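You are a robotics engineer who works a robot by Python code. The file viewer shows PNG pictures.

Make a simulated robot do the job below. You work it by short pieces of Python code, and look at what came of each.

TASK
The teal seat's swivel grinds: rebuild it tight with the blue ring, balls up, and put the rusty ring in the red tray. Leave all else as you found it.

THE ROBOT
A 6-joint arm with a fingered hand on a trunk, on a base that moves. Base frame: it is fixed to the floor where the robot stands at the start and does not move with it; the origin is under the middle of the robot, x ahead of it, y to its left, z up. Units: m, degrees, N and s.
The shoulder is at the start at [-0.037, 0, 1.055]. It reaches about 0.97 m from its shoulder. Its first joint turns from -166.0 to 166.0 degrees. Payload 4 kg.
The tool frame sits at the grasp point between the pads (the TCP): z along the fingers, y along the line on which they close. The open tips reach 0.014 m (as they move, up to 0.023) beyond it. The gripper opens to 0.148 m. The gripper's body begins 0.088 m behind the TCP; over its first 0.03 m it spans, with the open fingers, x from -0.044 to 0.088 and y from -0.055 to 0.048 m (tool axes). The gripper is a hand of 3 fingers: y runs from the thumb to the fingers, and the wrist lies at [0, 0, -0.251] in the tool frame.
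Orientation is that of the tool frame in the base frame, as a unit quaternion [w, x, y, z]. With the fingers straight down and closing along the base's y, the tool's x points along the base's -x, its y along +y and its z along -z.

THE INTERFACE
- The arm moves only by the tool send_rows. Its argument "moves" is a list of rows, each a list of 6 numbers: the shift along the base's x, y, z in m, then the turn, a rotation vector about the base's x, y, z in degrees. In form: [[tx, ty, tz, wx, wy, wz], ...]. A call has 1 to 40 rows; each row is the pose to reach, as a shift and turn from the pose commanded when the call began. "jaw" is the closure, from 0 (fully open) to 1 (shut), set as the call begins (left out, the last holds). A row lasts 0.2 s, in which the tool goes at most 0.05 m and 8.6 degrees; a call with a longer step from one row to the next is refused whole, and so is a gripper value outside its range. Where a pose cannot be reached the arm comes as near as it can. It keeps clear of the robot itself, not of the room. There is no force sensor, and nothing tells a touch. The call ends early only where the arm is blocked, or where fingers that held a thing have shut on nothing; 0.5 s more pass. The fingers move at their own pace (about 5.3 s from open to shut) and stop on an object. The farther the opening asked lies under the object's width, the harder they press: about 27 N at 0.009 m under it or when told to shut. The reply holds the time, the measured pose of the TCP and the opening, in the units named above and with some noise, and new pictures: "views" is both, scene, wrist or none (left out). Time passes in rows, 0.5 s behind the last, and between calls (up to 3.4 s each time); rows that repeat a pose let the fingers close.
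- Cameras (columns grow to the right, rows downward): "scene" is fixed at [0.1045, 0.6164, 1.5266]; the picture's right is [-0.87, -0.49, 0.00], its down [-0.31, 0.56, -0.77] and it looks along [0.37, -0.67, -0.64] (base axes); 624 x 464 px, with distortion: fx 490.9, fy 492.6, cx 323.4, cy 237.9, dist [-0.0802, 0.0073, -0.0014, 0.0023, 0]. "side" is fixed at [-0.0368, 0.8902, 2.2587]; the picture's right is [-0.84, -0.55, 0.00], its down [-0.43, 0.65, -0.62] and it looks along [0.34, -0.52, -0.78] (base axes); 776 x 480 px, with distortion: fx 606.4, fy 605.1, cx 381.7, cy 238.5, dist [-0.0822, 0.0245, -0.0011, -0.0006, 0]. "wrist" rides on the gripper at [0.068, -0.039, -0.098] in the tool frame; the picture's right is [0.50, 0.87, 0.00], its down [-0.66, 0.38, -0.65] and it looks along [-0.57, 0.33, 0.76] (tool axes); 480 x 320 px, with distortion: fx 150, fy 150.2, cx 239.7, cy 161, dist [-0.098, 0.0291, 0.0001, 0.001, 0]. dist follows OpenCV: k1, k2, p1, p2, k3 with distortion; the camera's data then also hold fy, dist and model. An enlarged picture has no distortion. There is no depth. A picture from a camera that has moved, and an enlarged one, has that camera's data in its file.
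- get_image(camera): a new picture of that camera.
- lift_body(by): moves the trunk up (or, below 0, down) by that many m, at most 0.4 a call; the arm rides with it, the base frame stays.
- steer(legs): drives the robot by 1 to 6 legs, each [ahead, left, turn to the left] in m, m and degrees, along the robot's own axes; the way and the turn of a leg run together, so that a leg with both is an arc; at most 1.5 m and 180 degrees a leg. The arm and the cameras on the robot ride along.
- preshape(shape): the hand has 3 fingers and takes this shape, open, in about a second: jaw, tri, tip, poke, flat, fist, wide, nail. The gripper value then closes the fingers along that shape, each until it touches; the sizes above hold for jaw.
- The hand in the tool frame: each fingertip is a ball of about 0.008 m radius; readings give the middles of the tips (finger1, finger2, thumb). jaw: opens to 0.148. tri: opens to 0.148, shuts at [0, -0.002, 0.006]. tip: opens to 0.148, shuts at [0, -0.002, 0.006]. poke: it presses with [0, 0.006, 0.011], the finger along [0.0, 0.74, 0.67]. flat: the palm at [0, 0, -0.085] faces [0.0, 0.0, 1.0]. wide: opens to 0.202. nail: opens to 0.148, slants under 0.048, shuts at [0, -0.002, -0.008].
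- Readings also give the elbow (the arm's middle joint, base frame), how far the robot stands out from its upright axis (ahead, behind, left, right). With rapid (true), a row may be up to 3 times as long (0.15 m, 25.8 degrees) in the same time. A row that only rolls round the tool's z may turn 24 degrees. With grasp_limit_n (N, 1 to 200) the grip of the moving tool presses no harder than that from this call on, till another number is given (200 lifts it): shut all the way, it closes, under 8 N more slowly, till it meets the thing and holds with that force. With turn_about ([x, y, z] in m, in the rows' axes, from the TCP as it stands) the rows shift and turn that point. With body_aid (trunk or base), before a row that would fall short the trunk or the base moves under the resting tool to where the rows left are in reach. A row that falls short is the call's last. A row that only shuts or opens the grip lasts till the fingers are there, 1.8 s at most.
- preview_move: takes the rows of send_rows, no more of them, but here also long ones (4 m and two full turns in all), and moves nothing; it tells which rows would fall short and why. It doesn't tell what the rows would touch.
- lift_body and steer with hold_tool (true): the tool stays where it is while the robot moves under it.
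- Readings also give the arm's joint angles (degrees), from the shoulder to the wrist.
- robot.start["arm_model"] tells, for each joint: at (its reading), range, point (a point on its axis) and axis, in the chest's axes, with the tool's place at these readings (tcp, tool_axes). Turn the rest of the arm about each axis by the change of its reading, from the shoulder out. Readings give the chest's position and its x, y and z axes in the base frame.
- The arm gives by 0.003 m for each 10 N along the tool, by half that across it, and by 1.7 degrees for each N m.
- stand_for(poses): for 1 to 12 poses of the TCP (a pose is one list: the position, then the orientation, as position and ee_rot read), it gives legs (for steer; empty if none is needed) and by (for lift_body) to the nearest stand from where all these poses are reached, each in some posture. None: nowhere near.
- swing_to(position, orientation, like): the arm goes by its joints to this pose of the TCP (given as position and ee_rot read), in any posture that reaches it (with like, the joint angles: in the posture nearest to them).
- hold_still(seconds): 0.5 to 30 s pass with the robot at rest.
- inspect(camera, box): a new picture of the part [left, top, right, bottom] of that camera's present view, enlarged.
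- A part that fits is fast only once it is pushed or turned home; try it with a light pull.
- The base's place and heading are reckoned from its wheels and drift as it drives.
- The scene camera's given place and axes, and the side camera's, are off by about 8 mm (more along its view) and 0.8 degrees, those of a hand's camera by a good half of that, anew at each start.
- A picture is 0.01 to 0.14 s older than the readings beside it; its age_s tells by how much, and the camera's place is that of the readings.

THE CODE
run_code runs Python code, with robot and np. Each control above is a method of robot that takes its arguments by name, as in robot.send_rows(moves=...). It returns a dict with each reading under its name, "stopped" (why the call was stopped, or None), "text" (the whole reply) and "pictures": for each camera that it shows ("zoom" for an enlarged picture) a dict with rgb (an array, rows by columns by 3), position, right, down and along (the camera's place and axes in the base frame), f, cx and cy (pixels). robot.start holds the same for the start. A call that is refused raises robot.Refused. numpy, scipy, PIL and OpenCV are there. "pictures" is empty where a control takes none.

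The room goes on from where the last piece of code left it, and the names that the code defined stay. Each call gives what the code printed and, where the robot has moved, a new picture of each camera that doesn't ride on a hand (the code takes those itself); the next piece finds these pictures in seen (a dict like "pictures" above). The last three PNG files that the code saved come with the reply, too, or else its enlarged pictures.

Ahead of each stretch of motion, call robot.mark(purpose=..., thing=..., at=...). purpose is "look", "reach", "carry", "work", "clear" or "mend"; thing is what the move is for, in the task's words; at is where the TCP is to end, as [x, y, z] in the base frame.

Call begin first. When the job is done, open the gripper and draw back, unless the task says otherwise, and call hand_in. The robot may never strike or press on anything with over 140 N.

Request:
begin()

```text
The code runs in /workdir/runs/start0.
clock: 0.0
position: [0.0895, -0.2902, 1.0003]
ee_rot: [-0.001, -0.001, 1.0, 0.0]
opening: 0.148
shape: jaw
fingertips: [[0.0716, 0.0407, 0.0063], [-0.0707, 0.0415, 0.0063], [-0.0002, -0.0821, 0.0058]]
joint angles: [72.8, -6.5, 0.0, 130.4, 12.1, 53.6, -169.8]
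elbow: [0.0285, 0.0034, 1.4269]
trunk travel left (down, up): [-0.207, 0.11]
robot x, y, heading: [0.0005, 0.0035, 0.2]
stands out: [0.26, 0.307, 0.361, 0.381]
chest position: [-0.0664, 0.0004, 1.0601]
chest axes: [[0.9844, 0.0, -0.1762], [0.0, 1.0, 0.0], [0.1762, 0.0, 0.9844]]
at 0 s; pictures: scene, side
```

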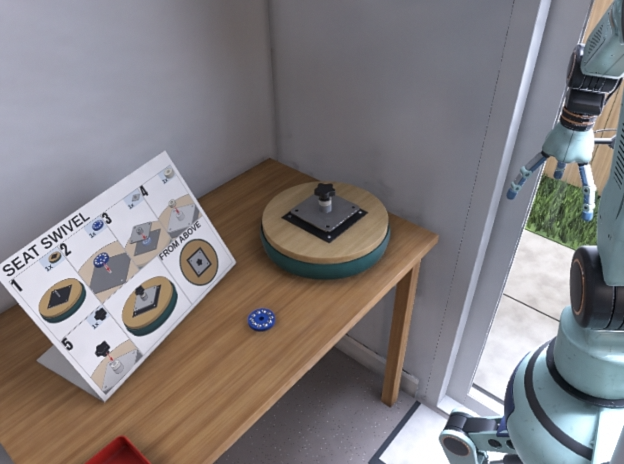

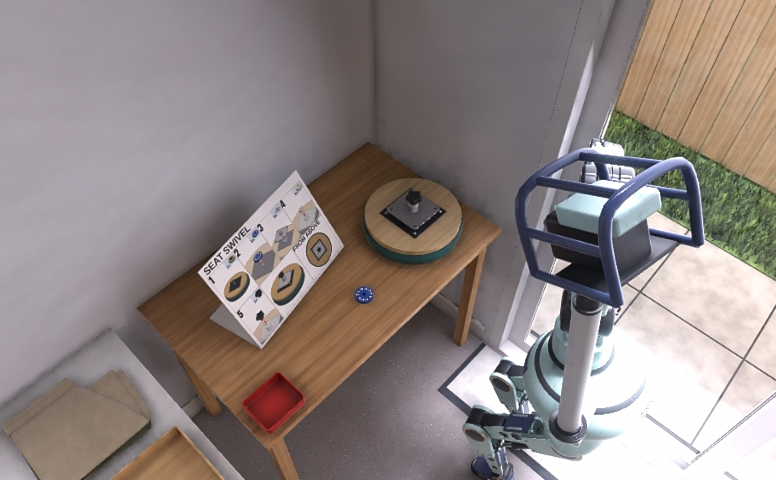

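```python
from PIL import Image
import json
def save(r,name,key='zoom'):
    p=r['pictures'][key]; Image.fromarray(p['rgb']).save(name); print(name,p['rgb'].shape,{k:v for k,v in p.items() if k!='rgb'}); return p
z1=save(robot.inspect(camera='scene',box=[0,140,250,410]),'a.png')
z2=save(robot.inspect(camera='scene',box=[270,165,380,255]),'b.png')
z3=save(robot.inspect(camera='side',box=[360,170,470,270]),'c.png')
print({k:v for k,v in robot.start.items() if k not in('pictures',)})
```

```text
a.png (458, 624, 3) {'position': array([0.1045, 0.6164, 1.5266]), 'right': array([-0.8742, -0.4856,  0.    ]), 'down': array([-0.3097,  0.5577, -0.7701]), 'along': array([ 0.3739, -0.6732, -0.6379]), 'f': 795.9, 'cx': 559.6, 'cy': 164.5, 'age_s': 0.102}
b.png (458, 624, 3) {'position': array([0.1045, 0.6164, 1.5266]), 'right': array([-0.8742, -0.4856,  0.    ]), 'down': array([-0.3097,  0.5577, -0.7701]), 'along': array([ 0.3739, -0.6732, -0.6379]), 'f': 2503.2, 'cx': 304.0, 'cy': 371.3, 'age_s': 0.102}
c.png (481, 776, 3) {'position': array([-0.0368,  0.8902,  2.2587]), 'right': array([-0.837 , -0.5472,  0.    ]), 'down': array([-0.428 ,  0.6546, -0.6232]), 'along': array([ 0.341 , -0.5216, -0.7821]), 'f': 2903.6, 'cx': 227.8, 'cy': 329.2, 'age_s': 0.093}
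{'stopped': None, 'text': 'clock: 0.0\nposition: [0.0895, -0.2902, 1.0003]\nee_rot: [-0.001, -0.001, 1.0, 0.0]\nopening: 0.148\nshape: jaw\nfingertips: [[0.0716, 0.0407, 0.0063], [-0.0707, 0.0415, 0.0063], [-0.0002, -0.0821, 0.0058]]\njoint angles: [72.8, -6.5, 0.0, 130.4, 12.1, 53.6, -169.8]\nelbow: [0.0285, 0.0034, 1.4269]\ntrunk travel left (down, up): [-0.207, 0.11]\nrobot x, y, heading: [0.0005, 0.0035, 0.2]\nstands out: [0.26, 0.307, 0.361, 0.381]\nchest position: [-0.0664, 0.0004, 1.0601]\nchest axes: [[0.9844, 0.0, -0.1762], [0.0, 1.0, 0.0], [0.1762, 0.0, 0.9844]]', 'clock': 0.0, 'position': [0.0895, -0.2902, 1.0003], 'ee_rot': [-0.001, -0.001, 1.0, 0.0], 'opening': 0.148, 'shape': 'jaw', 'fingertips': [[0.0716, 0.0407, 0.0063], [-0.0707, 0.0415, 0.0063], [-0.0002, -0.0821, 0.0058]], 'joint angles': [72.8, -6.5, 0.0, 130.4, 12.1, 53.6, -169.8], 'elbow': [0.0285, 0.0034, 1.4269], 'trunk travel left (down, up)': [-0.207, 0.11], 'robot x, y, heading': [0.0005, 0.0035, 0.2], 'stands out': [0.26, 0.307, 0.361, 0.381], 'chest position': [-0.0664, 0.0004, 1.0601], 'chest axes': [[0.9844, 0.0, -0.1762], [0.0, 1.0, 0.0], [0.1762, 0.0, 0.9844]], 'arm_model': {'at': [72.83, -6.48, 0.0, 130.43, 12.06, 53.64, -169.8], 'range': [[-164.0, 164.0], [-84.0, 118.0], [0.0, 0.0], [2.0, 147.0], [-164.0, 164.0], [-115.0, 115.0], [-172.0, 172.0]], 'point': [[0.03, 0.0, -0.1675], [0.03, 0.0, 0.0], [0.0263, 0.0121, 0.1116], [0.0287, 0.0043, 0.3763], [0.062, -0.1037, 0.3461], [0.1196, -0.2899, 0.2148], [0.1319, -0.2899, 0.1459]], 'axis': [[0.0, 0.0, -1.0], [0.9554, 0.2952, 0.0], [0.0, 0.0, 0.0], [0.9554, 0.2952, 0.0], [0.2448, -0.7926, -0.5584], [0.9688, 0.1771, 0.1734], [0.1762, -0.0001, -0.9844]], 'slides': [False, False, False, False, False, False, False], 'tcp': [0.1637, -0.2899, -0.0319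], 'tool_axes': [[-0.9844, -0.0001, -0.1762], [-0.0001, 1.0, -0.0001], [0.1762, -0.0001, -0.9844]]}}
at 0 s; pictures: a.png, b.png, c.png
```

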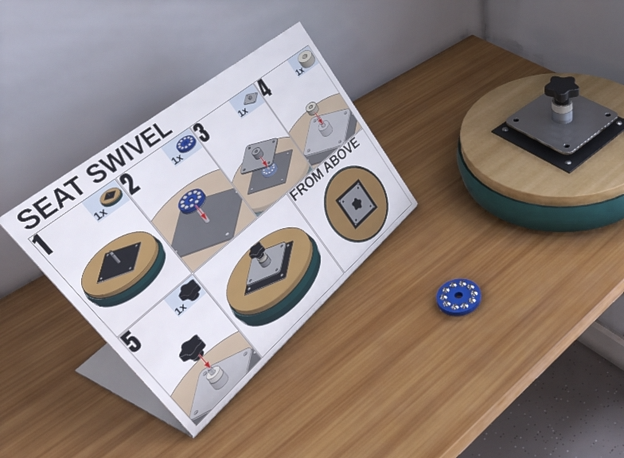

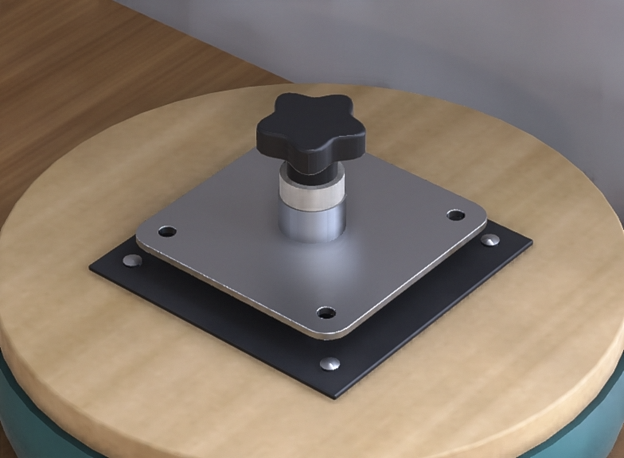

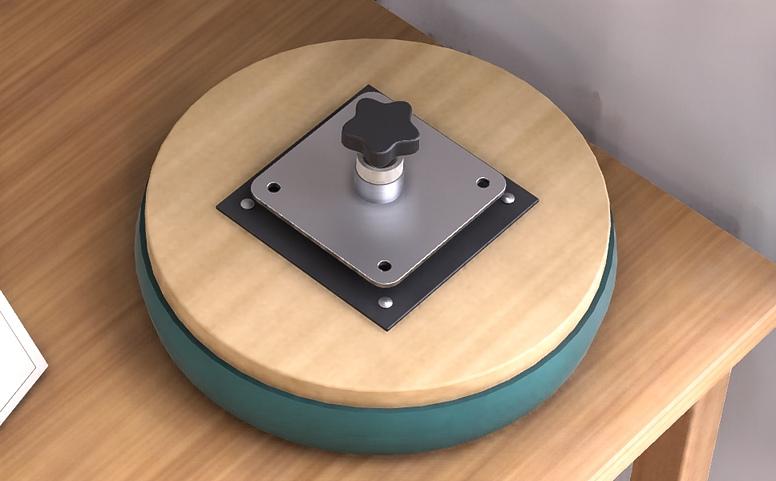

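```python
z4=save(robot.inspect(camera='scene',box=[110,160,210,260]),'a.png')
z5=save(robot.inspect(camera='scene',box=[30,210,140,330]),'b.png')
z6=save(robot.inspect(camera='scene',box=[60,270,190,400]),'c.png')
```

```text
a.png (458, 624, 3) {'position': array([0.1045, 0.6164, 1.5266]), 'right': array([-0.8742, -0.4856,  0.    ]), 'down': array([-0.3097,  0.5577, -0.7701]), 'along': array([ 0.3739, -0.6732, -0.6379]), 'f': 2216.6, 'cx': 1061.4, 'cy': 356.5, 'age_s': 0.102}
b.png (458, 624, 3) {'position': array([0.1045, 0.6164, 1.5266]), 'right': array([-0.8742, -0.4856,  0.    ]), 'down': array([-0.3097,  0.5577, -0.7701]), 'along': array([ 0.3739, -0.6732, -0.6379]), 'f': 1815.2, 'cx': 1219.5, 'cy': 105.0, 'age_s': 0.102}
c.png (458, 624, 3) {'position': array([0.1045, 0.6164, 1.5266]), 'right': array([-0.8742, -0.4856,  0.    ]), 'down': array([-0.3097,  0.5577, -0.7701]), 'along': array([ 0.3739, -0.6732, -0.6379]), 'f': 1658.5, 'cx': 1002.0, 'cy': -109.3, 'age_s': 0.102}
at 0 s; pictures: a.png, b.png, c.png
```

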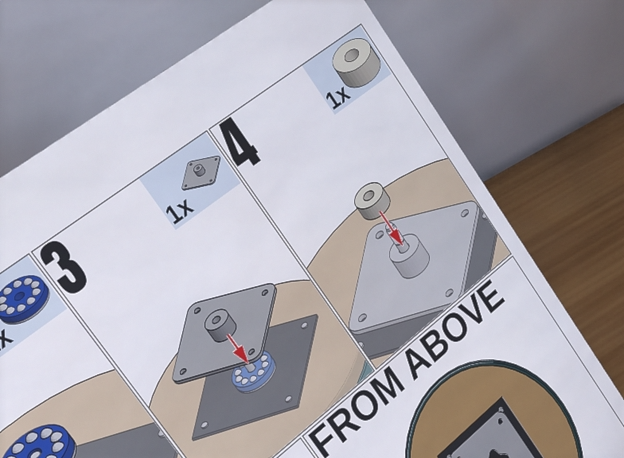

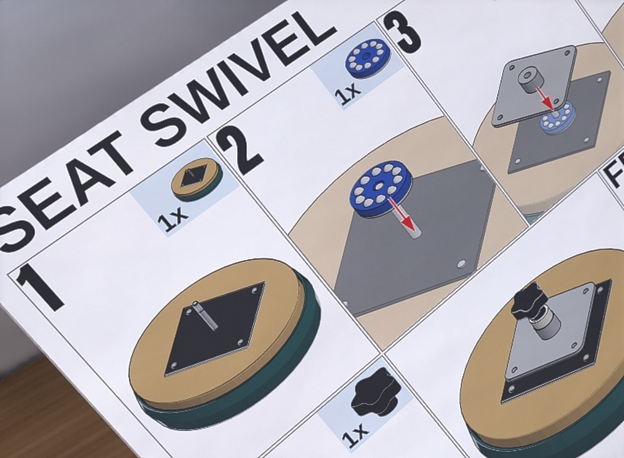

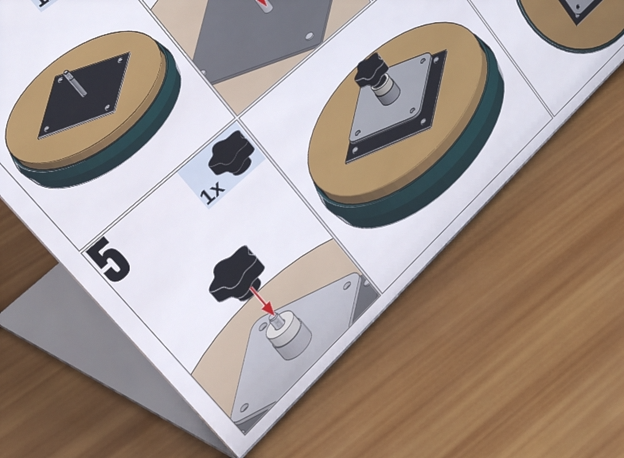

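```python
z7=save(robot.inspect(camera='scene',box=[222,290,302,350]),'a.png')
z8=save(robot.inspect(camera='side',box=[324,265,404,325]),'b.png')
z9=save(robot.inspect(camera='scene',box=[150,215,245,300]),'c.png')
```

```text
a.png (458, 624, 3) {'position': array([0.1045, 0.6164, 1.5266]), 'right': array([-0.8742, -0.4856,  0.    ]), 'down': array([-0.3097,  0.5577, -0.7701]), 'along': array([ 0.3739, -0.6732, -0.6379]), 'f': 3704.0, 'cx': 779.7, 'cy': -392.8, 'age_s': 0.102}
b.png (481, 776, 3) {'position': array([-0.0368,  0.8902,  2.2587]), 'right': array([-0.837 , -0.5472,  0.    ]), 'down': array([-0.428 ,  0.6546, -0.6232]), 'along': array([ 0.341 , -0.5216, -0.7821]), 'f': 4833.8, 'cx': 529.2, 'cy': -212.1, 'age_s': 0.093}
c.png (458, 624, 3) {'position': array([0.1045, 0.6164, 1.5266]), 'right': array([-0.8742, -0.4856,  0.    ]), 'down': array([-0.3097,  0.5577, -0.7701]), 'along': array([ 0.3739, -0.6732, -0.6379]), 'f': 2621.4, 'cx': 991.6, 'cy': 122.6, 'age_s': 0.102}
at 0 s; pictures: a.png, b.png, c.png
```

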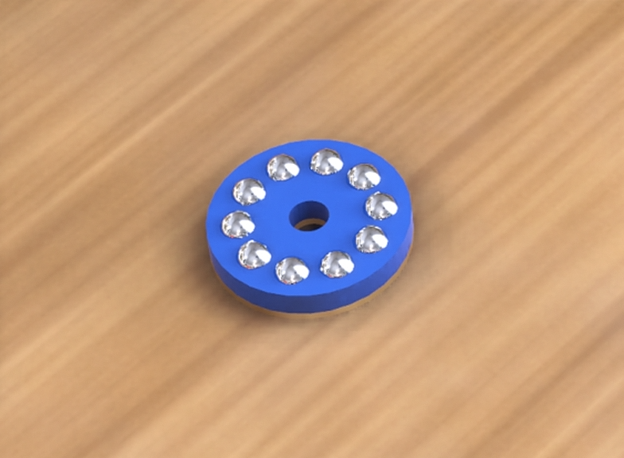

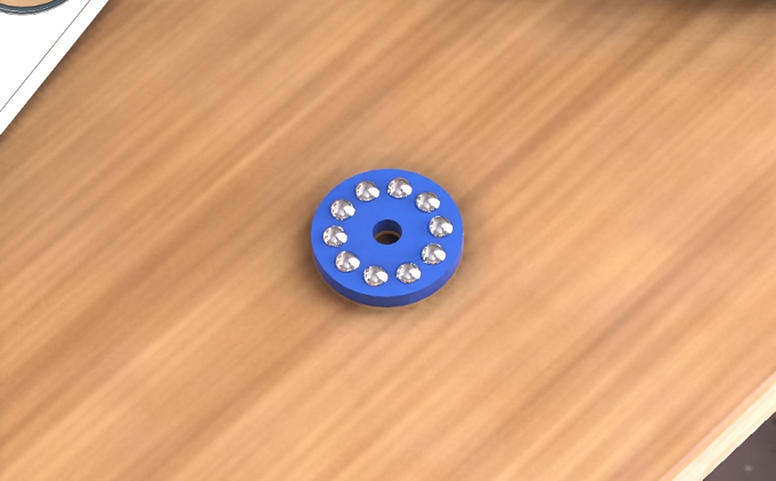

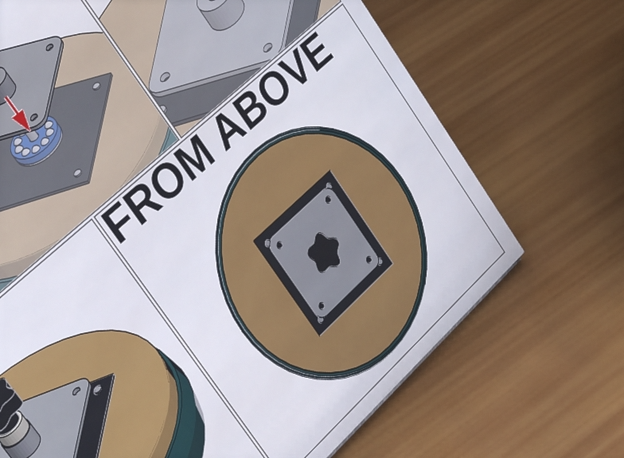

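```python
import cv2
def ray(p,u,v):
    if 'dist' in p and p['dist'] is not None:
        K=np.array([[p['f'],0,p['cx']],[0,p.get('fy',p['f']),p['cy']],[0,0,1.]])
        x,y=cv2.undistortPoints(np.array([[[u,v]]],float),K,np.array(p['dist'],float)).ravel()
    else: x,y=(u-p['cx'])/p['f'],(v-p['cy'])/p['f']
    d=np.array(p['right'])*x+np.array(p['down'])*y+np.array(p['along']); return np.array(p['position']),d/np.linalg.norm(d)
def tri(*rs):
    A=np.zeros((3,3));b=np.zeros(3)
    for o,d in rs:
        M=np.eye(3)-np.outer(d,d);A+=M;b+=M@o
    X=np.linalg.solve(A,b); return X,[float(np.linalg.norm(np.cross(X-o,d))) for o,d in rs]
def onz(r,z):
    o,d=r; return o+d*(z-o[2])/d[2]
np.set_printoptions(precision=4,suppress=True)
pairs={'knobtop':((311,116),(380,121)),'holeL':((167.5,232),(273,187.5)),'holeF':((326,313),(384,266)),'holeR':((456,215),(484,182.5)),
'baseL':((89,267),(216,207)),'baseF':((334,398),(388,330)),'baseR':((533,241),(539,199)),'rivL':((132,261),(247.5,204)),'rivF':((330,364),(385.5,302)),'rivR':((490,240),(508,198))}
for k,(a,b) in pairs.items(): print(k,*tri(ray(z2,*a),ray(z3,*b)))
print('ring',*tri(ray(z7,309,215),ray(z8,387,232)))
S=robot.start['pictures']; print({k:{kk:vv for kk,vv in v.items() if kk!='rgb'} for k,v in S.items()})
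for k,a,b in [('tableNR',(438,237),(501,229)),('tableFR',(271,158),(369,142)),('cardfoot',(105,401),(262,348)),('cardfoot2',(236,263),(344,246)),('tray',(122,436),(278,373))]:
    print(k,*tri(ray(S['scene'],*a),ray(S['side'],*b)))
w0=save(robot.get_image(camera='wrist'),'a.png','wrist')
zh=save(robot.inspect(camera='scene',box=[490,90,624,230]),'b.png')
zt=save(robot.inspect(camera='side',box=[215,350,335,450]),'c.png')
```

```text
knobtop [ 0.5737 -0.2285  0.8793] [0.0031521620178113306, 0.003152162017811251]
holeL [ 0.6295 -0.189   0.8178] [0.0029973000828652837, 0.0029973000828654984]
holeF [ 0.5324 -0.1692  0.8201] [0.002619326727483821, 0.002619326727483511]
holeR [ 0.5145 -0.2666  0.8198] [0.002475730727593687, 0.0024757307275937437]
baseL [ 0.6607 -0.1674  0.7996] [0.0027228717583181647, 0.0027228717583178716]
baseF [ 0.5107 -0.1387  0.8009] [0.0019357427071157122, 0.0019357427071155571]
baseR [ 0.4832 -0.2884  0.8016] [0.0027381892497829255, 0.0027381892497827585]
rivL [ 0.6437 -0.1794  0.8016] [0.002586693972316154, 0.0025866939723162494]
rivF [ 0.5227 -0.1561  0.8033] [0.002371379523783112, 0.0023713795237828845]
rivR [ 0.5002 -0.2761  0.8039] [0.0025432304871786803, 0.002543230487178595]
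ring [0.5528 0.0824 0.7394] [0.0019015718891754623, 0.0019015718891756037]
{'scene': {'position': array([0.1045, 0.6164, 1.5266]), 'right': array([-0.8742, -0.4856,  0.    ]), 'down': array([-0.3097,  0.5577, -0.7701]), 'along': array([ 0.3739, -0.6732, -0.6379]), 'f': 490.9, 'cx': 323.4, 'cy': 237.9, 'fy': 492.6, 'dist': array([-0.0802,  0.0073, -0.0014,  0.0023,  0.    ]), 'model': 'radial', 'age_s': 0.102}, 'wrist': {'position': array([ 0.0213, -0.3318,  1.0992]), 'right': array([-0.4997,  0.8662,  0.0001]), 'down': array([0.6554, 0.3779, 0.6539]), 'along': array([ 0.5664,  0.3269, -0.7566]), 'f': 150.0, 'cx': 239.7, 'cy': 161.0, 'fy': 150.2, 'dist': array([-0.098 ,  0.0291,  0.0001,  0.001 ,  0.    ]), 'model': 'radial', 'age_s': 0.115}, 'side': {'position': array([-0.0368,  0.8902,  2.2587]), 'right': array([-0.837 , -0.5472,  0.    ]), 'down': array([-0.428 ,  0.6546, -0.6232]), 'along': array([ 0.341 , -0.5216, -0.7821]), 'f': 606.4, 'cx': 381.7, 'cy': 238.5, 'fy': 605.1, 'dist': array([-0.0822,  0.0245, -0.0011, -0.0006,  0.    ]), 'model': 'radial', 'age_s': 0.093}}
tableNR [ 0.3245 -0.3887  0.7149] [0.003382655845044429, 0.003382655845044265]
tableFR [ 0.9202 -0.4964  0.7227] [0.0049303665979533, 0.004930366597953402]
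cardfoot [0.6968 0.3872 0.7287] [0.0011721920388068185, 0.0011721920388070228]
cardfoot2 [ 0.7165 -0.0444  0.7221] [0.002042343677978525, 0.0020423436779787056]
tray [0.5992 0.4293 0.7553] [0.002716633125101054, 0.0027166331251007765]
a.png (320, 480, 3) {'position': array([ 0.0213, -0.3318,  1.0992]), 'right': array([-0.4997,  0.8662,  0.0001]), 'down': array([0.6554, 0.3779, 0.6539]), 'along': array([ 0.5664,  0.3269, -0.7566]), 'f': 150.0, 'cx': 239.7, 'cy': 161.0, 'fy': 150.2, 'dist': array([-0.098 ,  0.0291,  0.0001,  0.001 ,  0.    ]), 'model': 'radial', 'age_s': 0.115}
b.png (458, 624, 3) {'position': array([0.1045, 0.6164, 1.5266]), 'right': array([-0.8742, -0.4856,  0.    ]), 'down': array([-0.3097,  0.5577, -0.7701]), 'along': array([ 0.3739, -0.6732, -0.6379]), 'f': 1558.4, 'cx': -447.5, 'cy': 483.3, 'age_s': 0.102}
c.png (481, 776, 3) {'position': array([-0.0368,  0.8902,  2.2587]), 'right': array([-0.837 , -0.5472,  0.    ]), 'down': array([-0.428 ,  0.6546, -0.6232]), 'along': array([ 0.341 , -0.5216, -0.7821]), 'f': 2819.0, 'cx': 890.5, 'cy': -521.5, 'age_s': 0.093}
at 0 s; pictures: a.png, b.png, c.png
```

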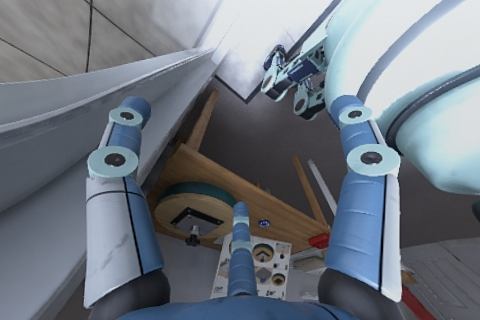

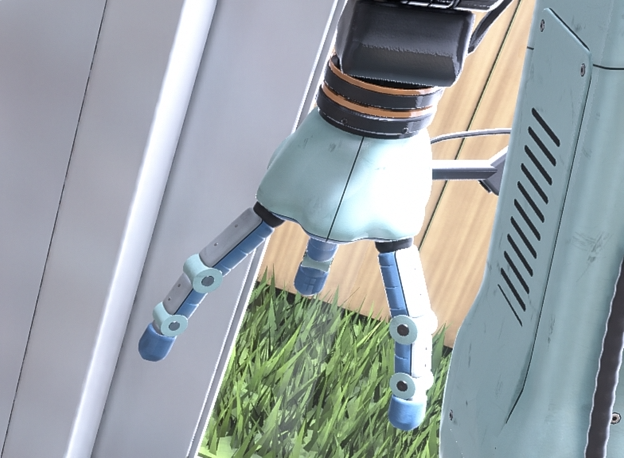

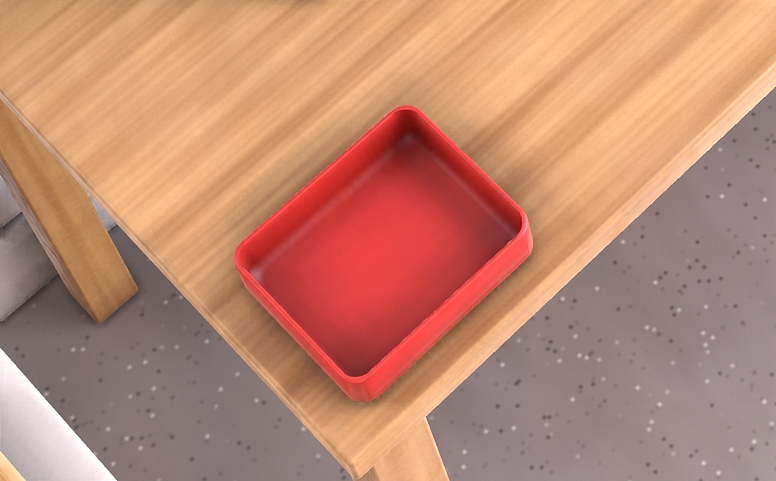

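```python
from scipy.spatial.transform import Rotation as Rot
k1=save(robot.inspect(camera='scene',box=[295,176,355,221]),'a.png')
k2=save(robot.inspect(camera='side',box=[383,181,445,219]),'b.png')
def Rq(q): return Rot.from_quat([q[1],q[2],q[3],q[0]])
AM=robot.start['arm_model']
def fk(q,chest_p,chest_ax):
    R=np.eye(3);t=np.zeros(3)
    for i in range(7):
        a=np.array(AM['axis'][i]); 
        if np.linalg.norm(a)<.5: continue
        Ri=Rot.from_rotvec(a/np.linalg.norm(a)*np.radians(q[i]-AM['at'][i])).as_matrix(); p=np.array(AM['point'][i])
        t=t+R@(p-Ri@p); R=R@Ri
    C=np.array(chest_ax).T
    return np.array(chest_p)+C@(R@np.array(AM['tcp'])+t), C@R@np.array(AM['tool_axes']).T
print(fk(robot.start['joint angles'],robot.start['chest position'],robot.start['chest axes']))
from scipy.optimize import least_squares
R0=np.diag([-1.,1,-1])
def Ry(yaw): return Rot.from_euler('z',yaw,degrees=True).as_matrix()@R0
def ik(p,R,q0,st=robot.start):
    def f(x):
        q=np.insert(x,2,0); pp,RR=fk(q,st['chest position'],st['chest axes'])
        return np.r_[pp-p,0.3*Rot.from_matrix(RR@R.T).as_rotvec()]
    s=least_squares(f,np.delete(np.array(q0,float),2)); return np.insert(s.x,2,0),np.abs(s.fun).max()
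q=robot.start['joint angles']
for p in [(0.3,-.24,1.0),(0.45,-.22,1.0),(0.572,-.228,.97),(0.572,-.228,.87),(0.572,-.228,.81),(0.553,.082,.75),(0.5,0.2,.77),(0.5,0.35,.77),(0.55,0.48,.77)]:
    q,e=ik(np.array(p),Ry(0),q); print(p,q,e)
p0=np.array(robot.start['position'])
for p in [(0.572,-.228,.97),(0.572,-.228,.81),(0.55,0.5,.77)]:
    print(robot.preview_move(moves=[list(np.array(p)-p0)+[0,0,0]])['text'])
for uv in [(405,105),(236,257),(358,382),(528,221)]: print(onz(ray(zt,*uv),0.762))
for uv in [(501,229),(267,446),(138,307),(369,142)]: print(onz(ray(S['side'],*uv),0.725))
for uv in [(420,400),(335,350)]: print('floor/wall',onz(ray(S['scene'],*uv),0.0))
```

```text
a.png (458, 624, 3) {'position': array([0.1045, 0.6164, 1.5266]), 'right': array([-0.8742, -0.4856,  0.    ]), 'down': array([-0.3097,  0.5577, -0.7701]), 'along': array([ 0.3739, -0.6732, -0.6379]), 'f': 5011.4, 'cx': 295.7, 'cy': 630.0, 'age_s': 0.102}
b.png (481, 776, 3) {'position': array([-0.0368,  0.8902,  2.2587]), 'right': array([-0.837 , -0.5472,  0.    ]), 'down': array([-0.428 ,  0.6546, -0.6232]), 'along': array([ 0.341 , -0.5216, -0.7821]), 'f': 7571.7, 'cx': -16.2, 'cy': 722.4, 'age_s': 0.093}
(array([ 0.0896, -0.2898,  1.0001]), array([[-1.0001, -0.0004,  0.0009],
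       [-0.0003,  1.    , -0.0014],
       [-0.0009, -0.0014, -1.0001]]))
(0.3, -0.24, 1.0) [  38.9778    2.7448    0.      113.7271    7.691    55.8541 -132.8735] 2.514424329858045e-08
(0.45, -0.22, 1.0) [  26.3608   18.481     0.       88.4857    4.9872   64.0141 -118.1939] 2.811112453926512e-11
(0.572, -0.228, 0.97) [  21.8315   39.2945    0.       56.1855    3.8808   75.1253 -112.519 ] 2.7147095682522604e-10
(0.572, -0.228, 0.87) [  21.2362   44.5257    0.       63.061     4.1015   63.0075 -112.7982] 2.847890385737628e-07
(0.572, -0.228, 0.81) [  20.8937   49.2106    0.       64.2613    4.2861   57.1145 -112.9264] 1.9827265385075066e-09
(0.553, 0.082, 0.75) [ -7.873   46.5446   0.      80.7748  -2.0454  42.6504 -80.7462] 5.301086426700536e-07
(0.5, 0.2, 0.77) [-20.4794  42.2382   0.      87.2949  -5.3867  41.0795 -65.7516] 1.9878543888740552e-07
(0.5, 0.35, 0.77) [-33.1899  52.3057   0.      67.3339  -7.0299  52.0567 -52.8883] 3.029732020820575e-11
(0.55, 0.48, 0.77) [-39.4007  79.0099   0.      12.0645  -6.5474  77.8637 -50.0234] 0.01584096592026607
every row is in reach
fingertips at the last pose, as now bent (base frame): [[0.501, -0.187, 0.964], [0.643, -0.187, 0.964], [0.572, -0.31, 0.964]]
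every row is in reach
fingertips at the last pose, as now bent (base frame): [[0.501, -0.187, 0.804], [0.643, -0.187, 0.804], [0.572, -0.31, 0.804]]
would fall short: row 1 (row 1: the arm would meet the robot's body; short by 0.835 m and 0.0 degrees; no clear posture reaches the last pose from here; it does with the base 0.071 m ahead and 0.071 to the left; it does with the tool turned by [21.0, -21.0, 0.0] degrees about the base axes; with body_aid the robot looks for a place from which the rows are in reach)
fingertips at the last pose, as now bent (base frame): [[0.479, 0.541, 0.764], [0.621, 0.541, 0.764], [0.55, 0.418, 0.764]]
[0.5973 0.4319 0.762 ]
[0.6175 0.5549 0.762 ]
[0.5149 0.5725 0.762 ]
[0.4945 0.4492 0.762 ]
[ 0.3256 -0.3806  0.725 ]
[0.5046 0.5995 0.725 ]
[1.0999 0.4888 0.725 ]
[ 0.9225 -0.491   0.725 ]
floor/wall [ 0.2699 -0.38    0.    ]
floor/wall [ 0.6341 -0.4284  0.    ]
at 0 s; pictures: scene, side, a.png, b.png
```

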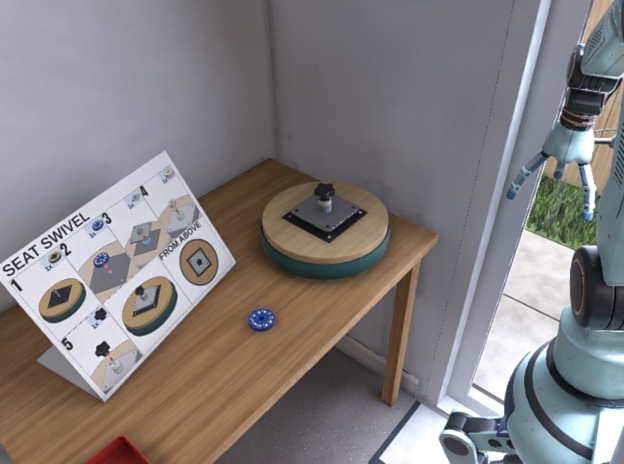

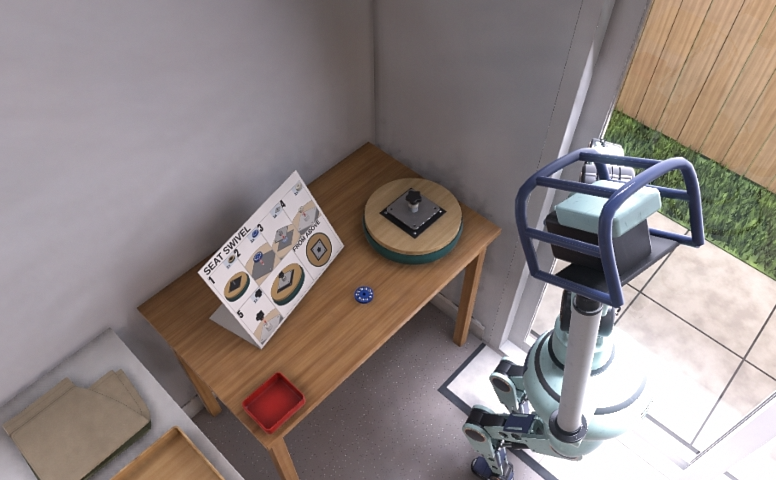

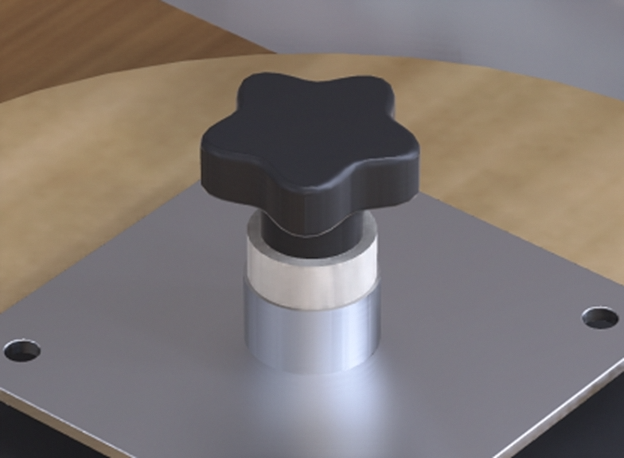

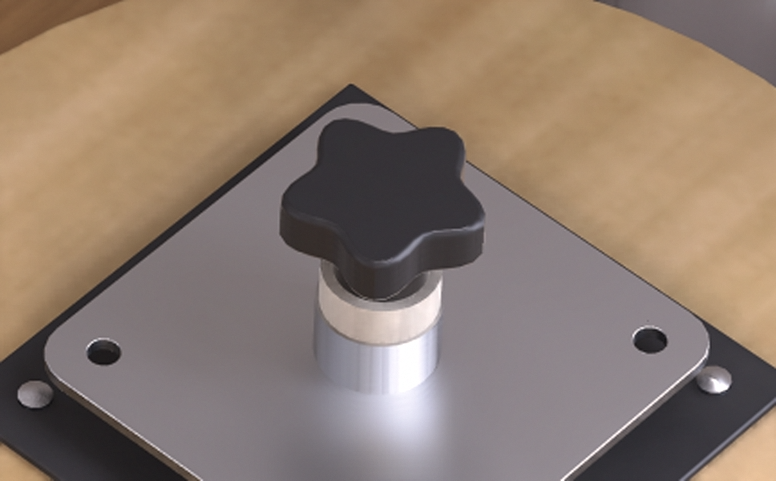

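```python
L=np.array([onz(ray(k1,*uv),0.879) for uv in [(307,191),(418,150),(382,78),(252,74),(202,145)]]); c=L.mean(0)
print(c,np.degrees(np.arctan2(*(L-c)[:,1::-1].T)),np.linalg.norm(L-c,axis=1))
from scipy.interpolate import CubicSpline, PchipInterpolator
cmd={'p':np.array([0.0895,-0.29,1.0]),'yaw':0.0}
last=robot.start; LOG=[]
def yaw_of(r,near):
    R=Rq(r['ee_rot']).as_matrix()@R0.T; y=np.degrees(np.arctan2(R[1,0],R[0,0])); return y+360*round((near-y)/360)
def show(r):
    R=Rq(r['ee_rot']).as_matrix()
    print('t',r['clock'],'stop',r['stopped'],'pos',r['position'],'err mm',np.round((np.array(r['position'])-cmd['p'])*1000,1),'yaw %.1f/%.1f'%(yaw_of(r,cmd['yaw']),cmd['yaw']),'tilt',np.round(np.degrees(R[:2,2]),2),'open',r['opening'],'\n  tips',r['fingertips'],'q',r['joint angles'],'chest',r['chest position'],r['robot x, y, heading'])
def rows(P,**kw):
    global last
    P=np.array(P,float)
    mv=[[*map(float,(x[:3]-cmd['p'])),0.,0.,float(x[3]-cmd['yaw'])] for x in P]
    r=robot.send_rows(moves=mv,**kw); last=r
    cmd['p']=P[-1,:3].copy(); cmd['yaw']=float(P[-1,3]); LOG.append((dict(cmd),r)); show(r)
    if r['stopped']: print(r['text'])
    return r
def path(W,step=0.04,turn=8.3,n=None,ease=True):
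    W=np.array([[*cmd['p'],cmd['yaw']]]+[list(w) for w in W],float)
    d=np.maximum(np.linalg.norm(np.diff(W[:,:3],axis=0),axis=1)/step,np.abs(np.diff(W[:,3]))/turn); s=np.r_[0,np.cumsum(np.maximum(d,1e-3))]
    F=PchipInterpolator(s,W)(np.linspace(0,s[-1],600))
    d=np.maximum(np.linalg.norm(np.diff(F[:,:3],axis=0),axis=1)/step,np.abs(np.diff(F[:,3]))/turn); s=np.r_[0,np.cumsum(d+1e-9)]
    N=n or int(np.ceil(s[-1]+(1 if ease else 0)))
    w=np.ones(N)
    if ease and N>2: w[0]=w[-1]=.5
    t=np.cumsum(w)/w.sum()*s[-1]
    return np.c_[[np.interp(t,s,F[:,i]) for i in range(4)]].T
def jaw_for(o): return float(np.clip(1-o/0.148,0,1))
robot.mark(purpose='reach',thing='star knob of the swivel',at=[0.572,-0.228,0.88])
P=path([(0.24,-0.225,1.0,-75),(0.50,-0.215,0.99,-215)]); print(len(P))
print(robot.preview_move(moves=[[*(x[:3]-cmd['p']),0,0,x[3]] for x in P])['text'])
rA=rows(P,jaw=jaw_for(0.09),views='both')
wA=save(rA,'a.png','wrist')
sA=save(robot.inspect(camera='scene',box=[290,70,430,175]),'b.png')
```

```text
[ 0.569  -0.2278  0.879 ] [ 116.2885 -172.1271  -99.6253  -28.5849   45.2449] [0.0259 0.026  0.0262 0.0262 0.0263]
27
every row is in reach
fingertips at the last pose, as now bent (base frame): [[0.534, -0.289, 0.984], [0.418, -0.208, 0.984], [0.547, -0.148, 0.984]]
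t 5.8 stop None pos [0.5011, -0.215, 0.9885] err mm [ 1.1  0.  -1.5] yaw -214.9/-215.0 tilt [-0.33  0.1 ] open 0.0897 
  tips [[0.0458, 0.026, 0.0062], [-0.0454, 0.0257, 0.0055], [0.0004, -0.0531, 0.0065]] q [23.5, 25.9, 0.0, 77.5, 4.4, 67.7, 100.0] chest [-0.0663, 0.0004, 1.0601] [0.0005, 0.0035, 0.2]
a.png (320, 480, 3) {'position': array([ 0.5792, -0.2241,  1.0863]), 'right': array([-0.0855, -0.9963, -0.0019]), 'down': array([-0.7506,  0.0631,  0.6577]), 'along': array([-0.6552,  0.0576, -0.7532]), 'f': 150.0, 'cx': 239.7, 'cy': 161.0, 'fy': 150.2, 'dist': array([-0.098 ,  0.0291,  0.0001,  0.001 ,  0.    ]), 'model': 'radial', 'age_s': 0.099}
b.png (458, 624, 3) {'position': array([0.1045, 0.6164, 1.5266]), 'right': array([-0.8742, -0.4856,  0.    ]), 'down': array([-0.3097,  0.5577, -0.7701]), 'along': array([ 0.3739, -0.6732, -0.6379]), 'f': 2115.7, 'cx': 152.9, 'cy': 728.6, 'age_s': 0.086}
at 6 s; pictures: scene, side, a.png, b.png
```

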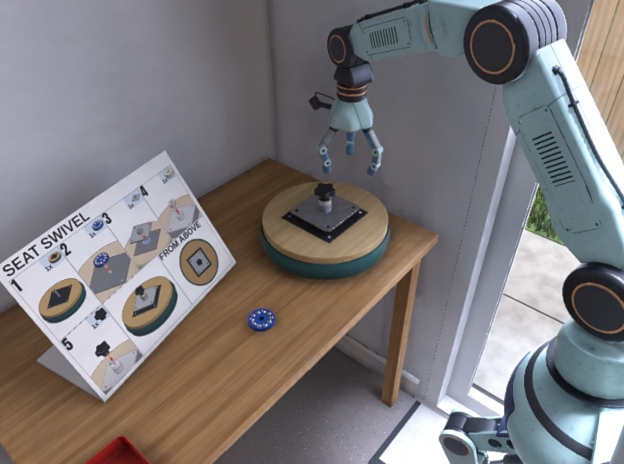

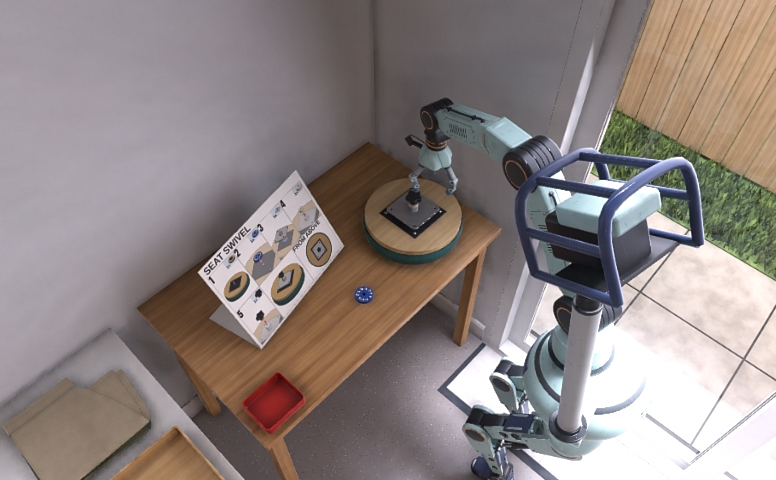

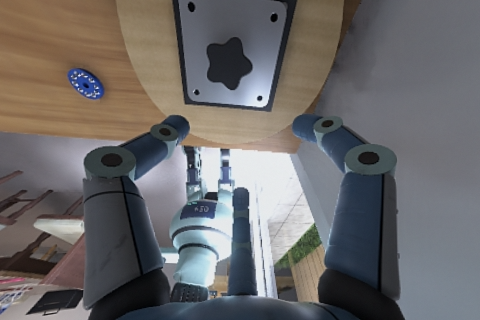

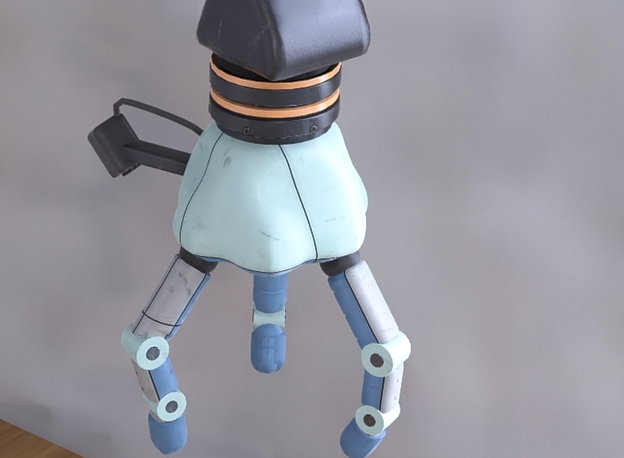

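```python
r=robot.inspect(camera='wrist',box=[150,0,330,120]); print([k for k in r]); print(r['text'])
wA1=save(r,'a.png')
wA2=save(robot.inspect(camera='wrist',box=[45,55,125,110]),'b.png')
dA=save(robot.inspect(camera='side',box=[380,130,490,205]),'c.png')
```

```text
['stopped', 'text', '2.38 times; it has an f, cx and cy of its own', 'pictures']
2.38 times; it has an f, cx and cy of its own
a.png (320, 480, 3) {'position': array([ 0.5792, -0.2241,  1.0863]), 'right': array([-0.0855, -0.9963, -0.0019]), 'down': array([-0.7506,  0.0631,  0.6577]), 'along': array([-0.6552,  0.0576, -0.7532]), 'f': 357.2, 'cx': 240.2, 'cy': 418.1, 'age_s': 0.099}
b.png (320, 480, 3) {'position': array([ 0.5792, -0.2241,  1.0863]), 'right': array([-0.0855, -0.9963, -0.0019]), 'down': array([-0.7506,  0.0631,  0.6577]), 'along': array([-0.6552,  0.0576, -0.7532]), 'f': 782.5, 'cx': 1111.9, 'cy': 602.8, 'age_s': 0.099}
c.png (481, 776, 3) {'position': array([-0.0368,  0.8902,  2.2587]), 'right': array([-0.837 , -0.5472,  0.    ]), 'down': array([-0.428 ,  0.6546, -0.6232]), 'along': array([ 0.341 , -0.5216, -0.7821]), 'f': 3854.9, 'cx': 47.3, 'cy': 694.3, 'age_s': 0.11}
at 6 s; pictures: a.png, b.png, c.png
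```

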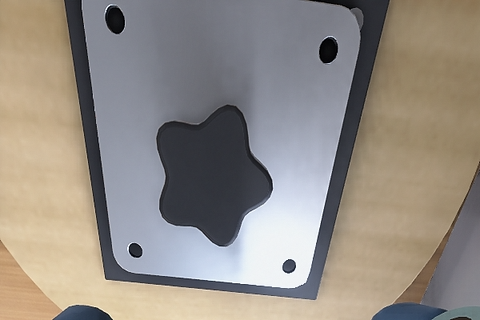

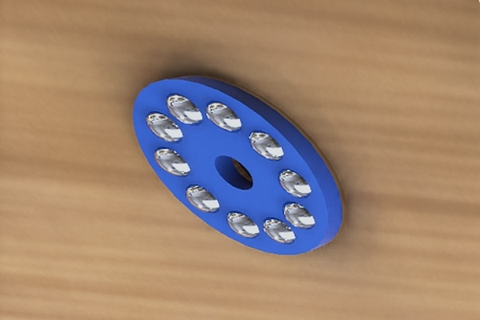

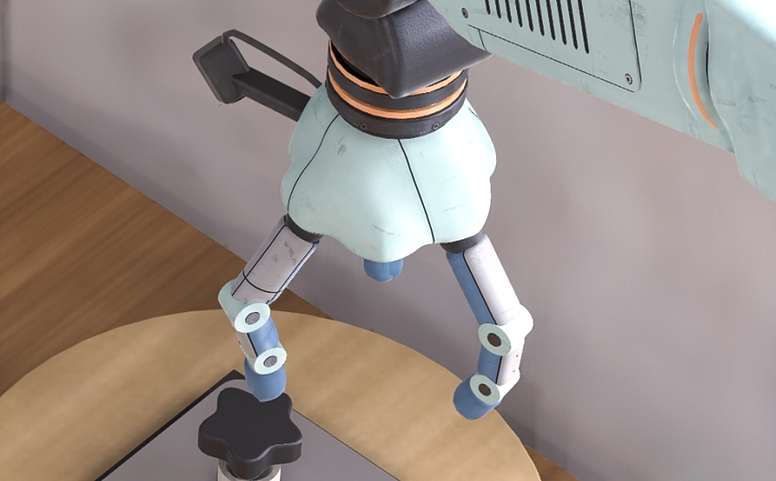

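```python
OBS=[]  # (cam, pic, reading or None, point name or ('tip',reading,i), uv, sigma)
def obs(cam,p,r,d,s=1.0):
    for k,uv in d.items(): OBS.append((cam,p,r,k,np.array(uv,float),s))
def tipobs(cam,p,r,uvs,s=3.):
    for i,uv in enumerate(uvs):
        if uv is not None: OBS.append((cam,p,r,('tip',i),np.array(uv,float),s))
obs('scene',z2,None,{k:a for k,(a,b) in pairs.items() if k[:4] in('hole','base')})
obs('side',z3,None,{k:b for k,(a,b) in pairs.items() if k[:4] in('hole','base')})
obs('scene',z7,None,{'ring':(309,215.5)}); obs('side',z8,None,{'ring':(387,232)})
obs('wrist',wA1,rA,{'holeL':(115,19),'holeB':(328,50),'holeF':(135,250),'holeR':(289,266),'baseF':(105,279),'baseR':(316,299.5)})
obs('wrist',wA2,rA,{'ring':(234,172)})
obs('scene',S['scene'],None,{'tNR':(438,237),'tFR':(271,158),'cf1':(105,401),'cf2':(236,263)},1.0)
obs('side',S['side'],None,{'tNR':(501,229),'tFR':(369,142),'cf1':(262,348),'cf2':(344,246)},1.0)
tipobs('scene',sA,rA,[(267,358),(357,441),(169,437)]); tipobs('side',dA,rA,[(383,265),(471,402),(266,383)])
tipobs('scene',zh,robot.start,[(405,415),(152,347),(309,282)])
tipobs('wrist',wA,rA,[(303,126),(241,196),(179,126)],2.)
def camRC(p): 
    R=np.array([p['right'],p['down'],p['along']]).T; U,_,V=np.linalg.svd(R); return U@V,np.array(p['position'],float)
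CAL={'scene':np.zeros(6),'side':np.zeros(6),'wrist':np.zeros(6)}; PT={}; HP={}
def corr(cam,p,r=None,cal=None,hp=None):
    cal=CAL if cal is None else cal; hp=HP if hp is None else hp
    R,C=camRC(p); x=cal[cam]; C=C+R@x[:3]; R=R@Rot.from_rotvec(x[3:]).as_matrix()
    if cam=='wrist' and r is not None and r['clock'] in hp:
        h=hp[r['clock']]; D=Rot.from_rotvec(h[3:]).as_matrix(); t=np.array(r['position']); C=t+h[:3]+D@(C-t); R=D@R
    q=dict(p); q.update(position=C,right=R[:,0],down=R[:,1],along=R[:,2]); return q
def proj(p,X):
    X=np.atleast_2d(X)-p['position']; z=X@p['along']; x=X@p['right']/z; y=X@p['down']/z
    if 'dist' in p:
        k1_,k2_,p1,p2,k3=p['dist']; r2=x*x+y*y; g=1+k1_*r2+k2_*r2**2+k3*r2**3
        x,y=x*g+2*p1*x*y+p2*(r2+2*x*x),y*g+p1*(r2+2*y*y)+2*p2*x*y
    return np.c_[p['f']*x+p['cx'],p.get('fy',p['f'])*y+p['cy']]
def hand(r,hp=None):
    hp=HP if hp is None else hp
    h=hp.get(r['clock'],np.zeros(6)); return np.array(r['position'])+h[:3],Rot.from_rotvec(h[3:]).as_matrix()@Rq(r['ee_rot']).as_matrix()
LEVEL=[(['holeL','holeB','holeF','holeR'],.0003),(['baseL','baseF','baseR','baseB'],.0002),(['tNR','tFR','cf1','cf2'],.002)]
def BA(verbose=True):
    names=sorted({o[3] for o in OBS if isinstance(o[3],str)}); cl=sorted({o[2]['clock'] for o in OBS if o[2] is not None})
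    for n in names:
        if n not in PT:
            rs=[ray(corr(o[0],o[1],o[2]),*o[4]) for o in OBS if o[3]==n]; PT[n]=tri(*rs)[0] if len(rs)>1 else onz(rs[0],0.82)
    cams=list(CAL)
    def un(x):
        return {c:x[6*i:6*i+6] for i,c in enumerate(cams)},{n:x[18+3*i:21+3*i] for i,n in enumerate(names)},{c:x[18+3*len(names)+6*i:][:6] for i,c in enumerate(cl)}
    def f(x):
        cal,pt,hp=un(x); e=[]
        for cam,p,r,k,uv,s in OBS:
            if isinstance(k,str): X=pt[k]
            else: t,R=hand(r,hp); X=t+R@np.array(r['fingertips'][k[1]])
            e.append((proj(corr(cam,p,r,cal,hp),X)[0]-uv)/s)
        for c in cams: e.append(cal[c]/np.r_[.006,.006,.01,[np.radians(.6)]*3]*(1.8 if c=='wrist' else 1))
        for c in cl: e.append(hp[c]/np.r_[[.0003]*3,[np.radians(.1)]*3])
        for g,s in LEVEL:
            z=np.array([pt[n][2] for n in g if n in pt]); e.append((z-z.mean())/s)
        for a in('hole','base'):
            if all(a+k in pt for k in 'LBFR'): e.append((pt[a+'L']+pt[a+'R']-pt[a+'B']-pt[a+'F'])/.0002)
        return np.concatenate(e)
    x0=np.concatenate([CAL[c] for c in cams]+[PT[n] for n in names]+[HP.get(c,np.zeros(6)) for c in cl])
    s=least_squares(f,x0,x_scale=1e-3,loss='soft_l1',f_scale=2,max_nfev=25); cal,pt,hp=un(s.x); CAL.update(cal);PT.update(pt);HP.update(hp)
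    sd=np.sqrt(np.diag(np.linalg.pinv(s.jac.T@s.jac))); _,ps,_=un(sd)
    if verbose:
        print('cost',s.cost,len(s.fun))
        for c in cams: print(c,CAL[c][:3]*1000,np.degrees(CAL[c][3:]))
        for n in names: print(n,PT[n],ps[n]*1000)
        for i,o in enumerate(OBS):
            e=s.fun[2*i:2*i+2]
            if np.abs(e).max()>2: print('  res',o[0],o[3],e*o[5])
        print('centre',np.mean([PT['hole'+k] for k in 'LBFR'],0),(PT['baseL']+PT['baseR'])/2)
BA()
```

```text
cost 10.595093858894407 126
scene [  2.0915  -3.5196 -15.5916] [ 0.1898 -0.1056  0.0627]
side [ 0.0623 -2.7497 -2.2054] [-0.0681  0.1426  0.3356]
wrist [-2.8035 -3.3165  3.5869] [0.169  0.0403 0.1165]
baseF [ 0.4979 -0.1196  0.8296] [0.9586 1.1326 1.3344]
baseL [ 0.6445 -0.1475  0.8296] [1.3049 1.3486 1.3512]
baseR [ 0.4706 -0.2671  0.8297] [0.8484 1.2631 1.3364]
cf1 [0.6845 0.3953 0.7554] [5.9335 3.236  7.6544]
cf2 [ 0.6987 -0.0257  0.7553] [5.5801 6.0734 7.6706]
holeB [ 0.596  -0.2634  0.8473] [1.0363 1.2357 1.2882]
holeF [ 0.5194 -0.1511  0.8473] [0.8827 1.0466 1.2542]
holeL [ 0.6138 -0.1688  0.8473] [1.043  1.1122 1.2743]
holeR [ 0.5016 -0.2457  0.8474] [0.8206 1.1518 1.2658]
ring [0.5399 0.0971 0.769 ] [1.5175 1.5127 1.9651]
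tFR [ 0.8977 -0.4702  0.7554] [7.0173 9.3775 7.6484]
tNR [ 0.3119 -0.3539  0.755 ] [2.8911 8.5603 7.6583]
centre [ 0.5577 -0.2072  0.8473] [ 0.5575 -0.2073  0.8297]
at 6 s; pictures: none, as the robot has not moved
```

```python
robot.mark(purpose='reach',thing='star knob of the swivel',at=[0.5577,-0.2072,0.903])
rB=rows(path([(0.545,-0.209,0.972,-250),(0.5572,-0.2072,0.945,-261.8)]),jaw=jaw_for(0.074),views='wrist')
wB=save(rB,'a.png','wrist')
wB1=save(robot.inspect(camera='wrist',box=[120,25,360,185]),'b.png')
sB=save(robot.inspect(camera='scene',box=[270,150,380,245]),'c.png')
```

```text
t 7.8 stop None pos [0.5571, -0.2072, 0.9462] err mm [-0.1  0.   1.2] yaw -261.8/-261.8 tilt [0.08 0.09] open 0.074 
  tips [[0.0379, 0.0217, 0.0051], [-0.0382, 0.0219, 0.005], [0.0004, -0.0449, 0.0059]] q [20.3, 36.1, 0.0, 66.3, 3.9, 68.1, 150.3] chest [-0.0665, 0.0003, 1.0601] [0.0005, 0.0035, 0.2]
a.png (320, 480, 3) {'position': array([ 0.606 , -0.27  ,  1.0435]), 'right': array([-0.786 , -0.6183, -0.0028]), 'down': array([-0.4691,  0.5932,  0.6542]), 'along': array([-0.4028,  0.5155, -0.7563]), 'f': 150.0, 'cx': 239.7, 'cy': 161.0, 'fy': 150.2, 'dist': array([-0.098 ,  0.0291,  0.0001,  0.001 ,  0.    ]), 'model': 'radial', 'age_s': 0.098}
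b.png (320, 480, 3) {'position': array([ 0.606 , -0.27  ,  1.0435]), 'right': array([-0.786 , -0.6183, -0.0028]), 'down': array([-0.4691,  0.5932,  0.6542]), 'along': array([-0.4028,  0.5155, -0.7563]), 'f': 275.2, 'cx': 240.2, 'cy': 272.6, 'age_s': 0.098}
c.png (458, 624, 3) {'position': array([0.1045, 0.6164, 1.5266]), 'right': array([-0.8742, -0.4856,  0.    ]), 'down': array([-0.3097,  0.5577, -0.7701]), 'along': array([ 0.3739, -0.6732, -0.6379]), 'f': 2368.7, 'cx': 304.5, 'cy': 424.0, 'age_s': 0.118}
at 8 s; pictures: scene, side, a.png, b.png, c.png
```

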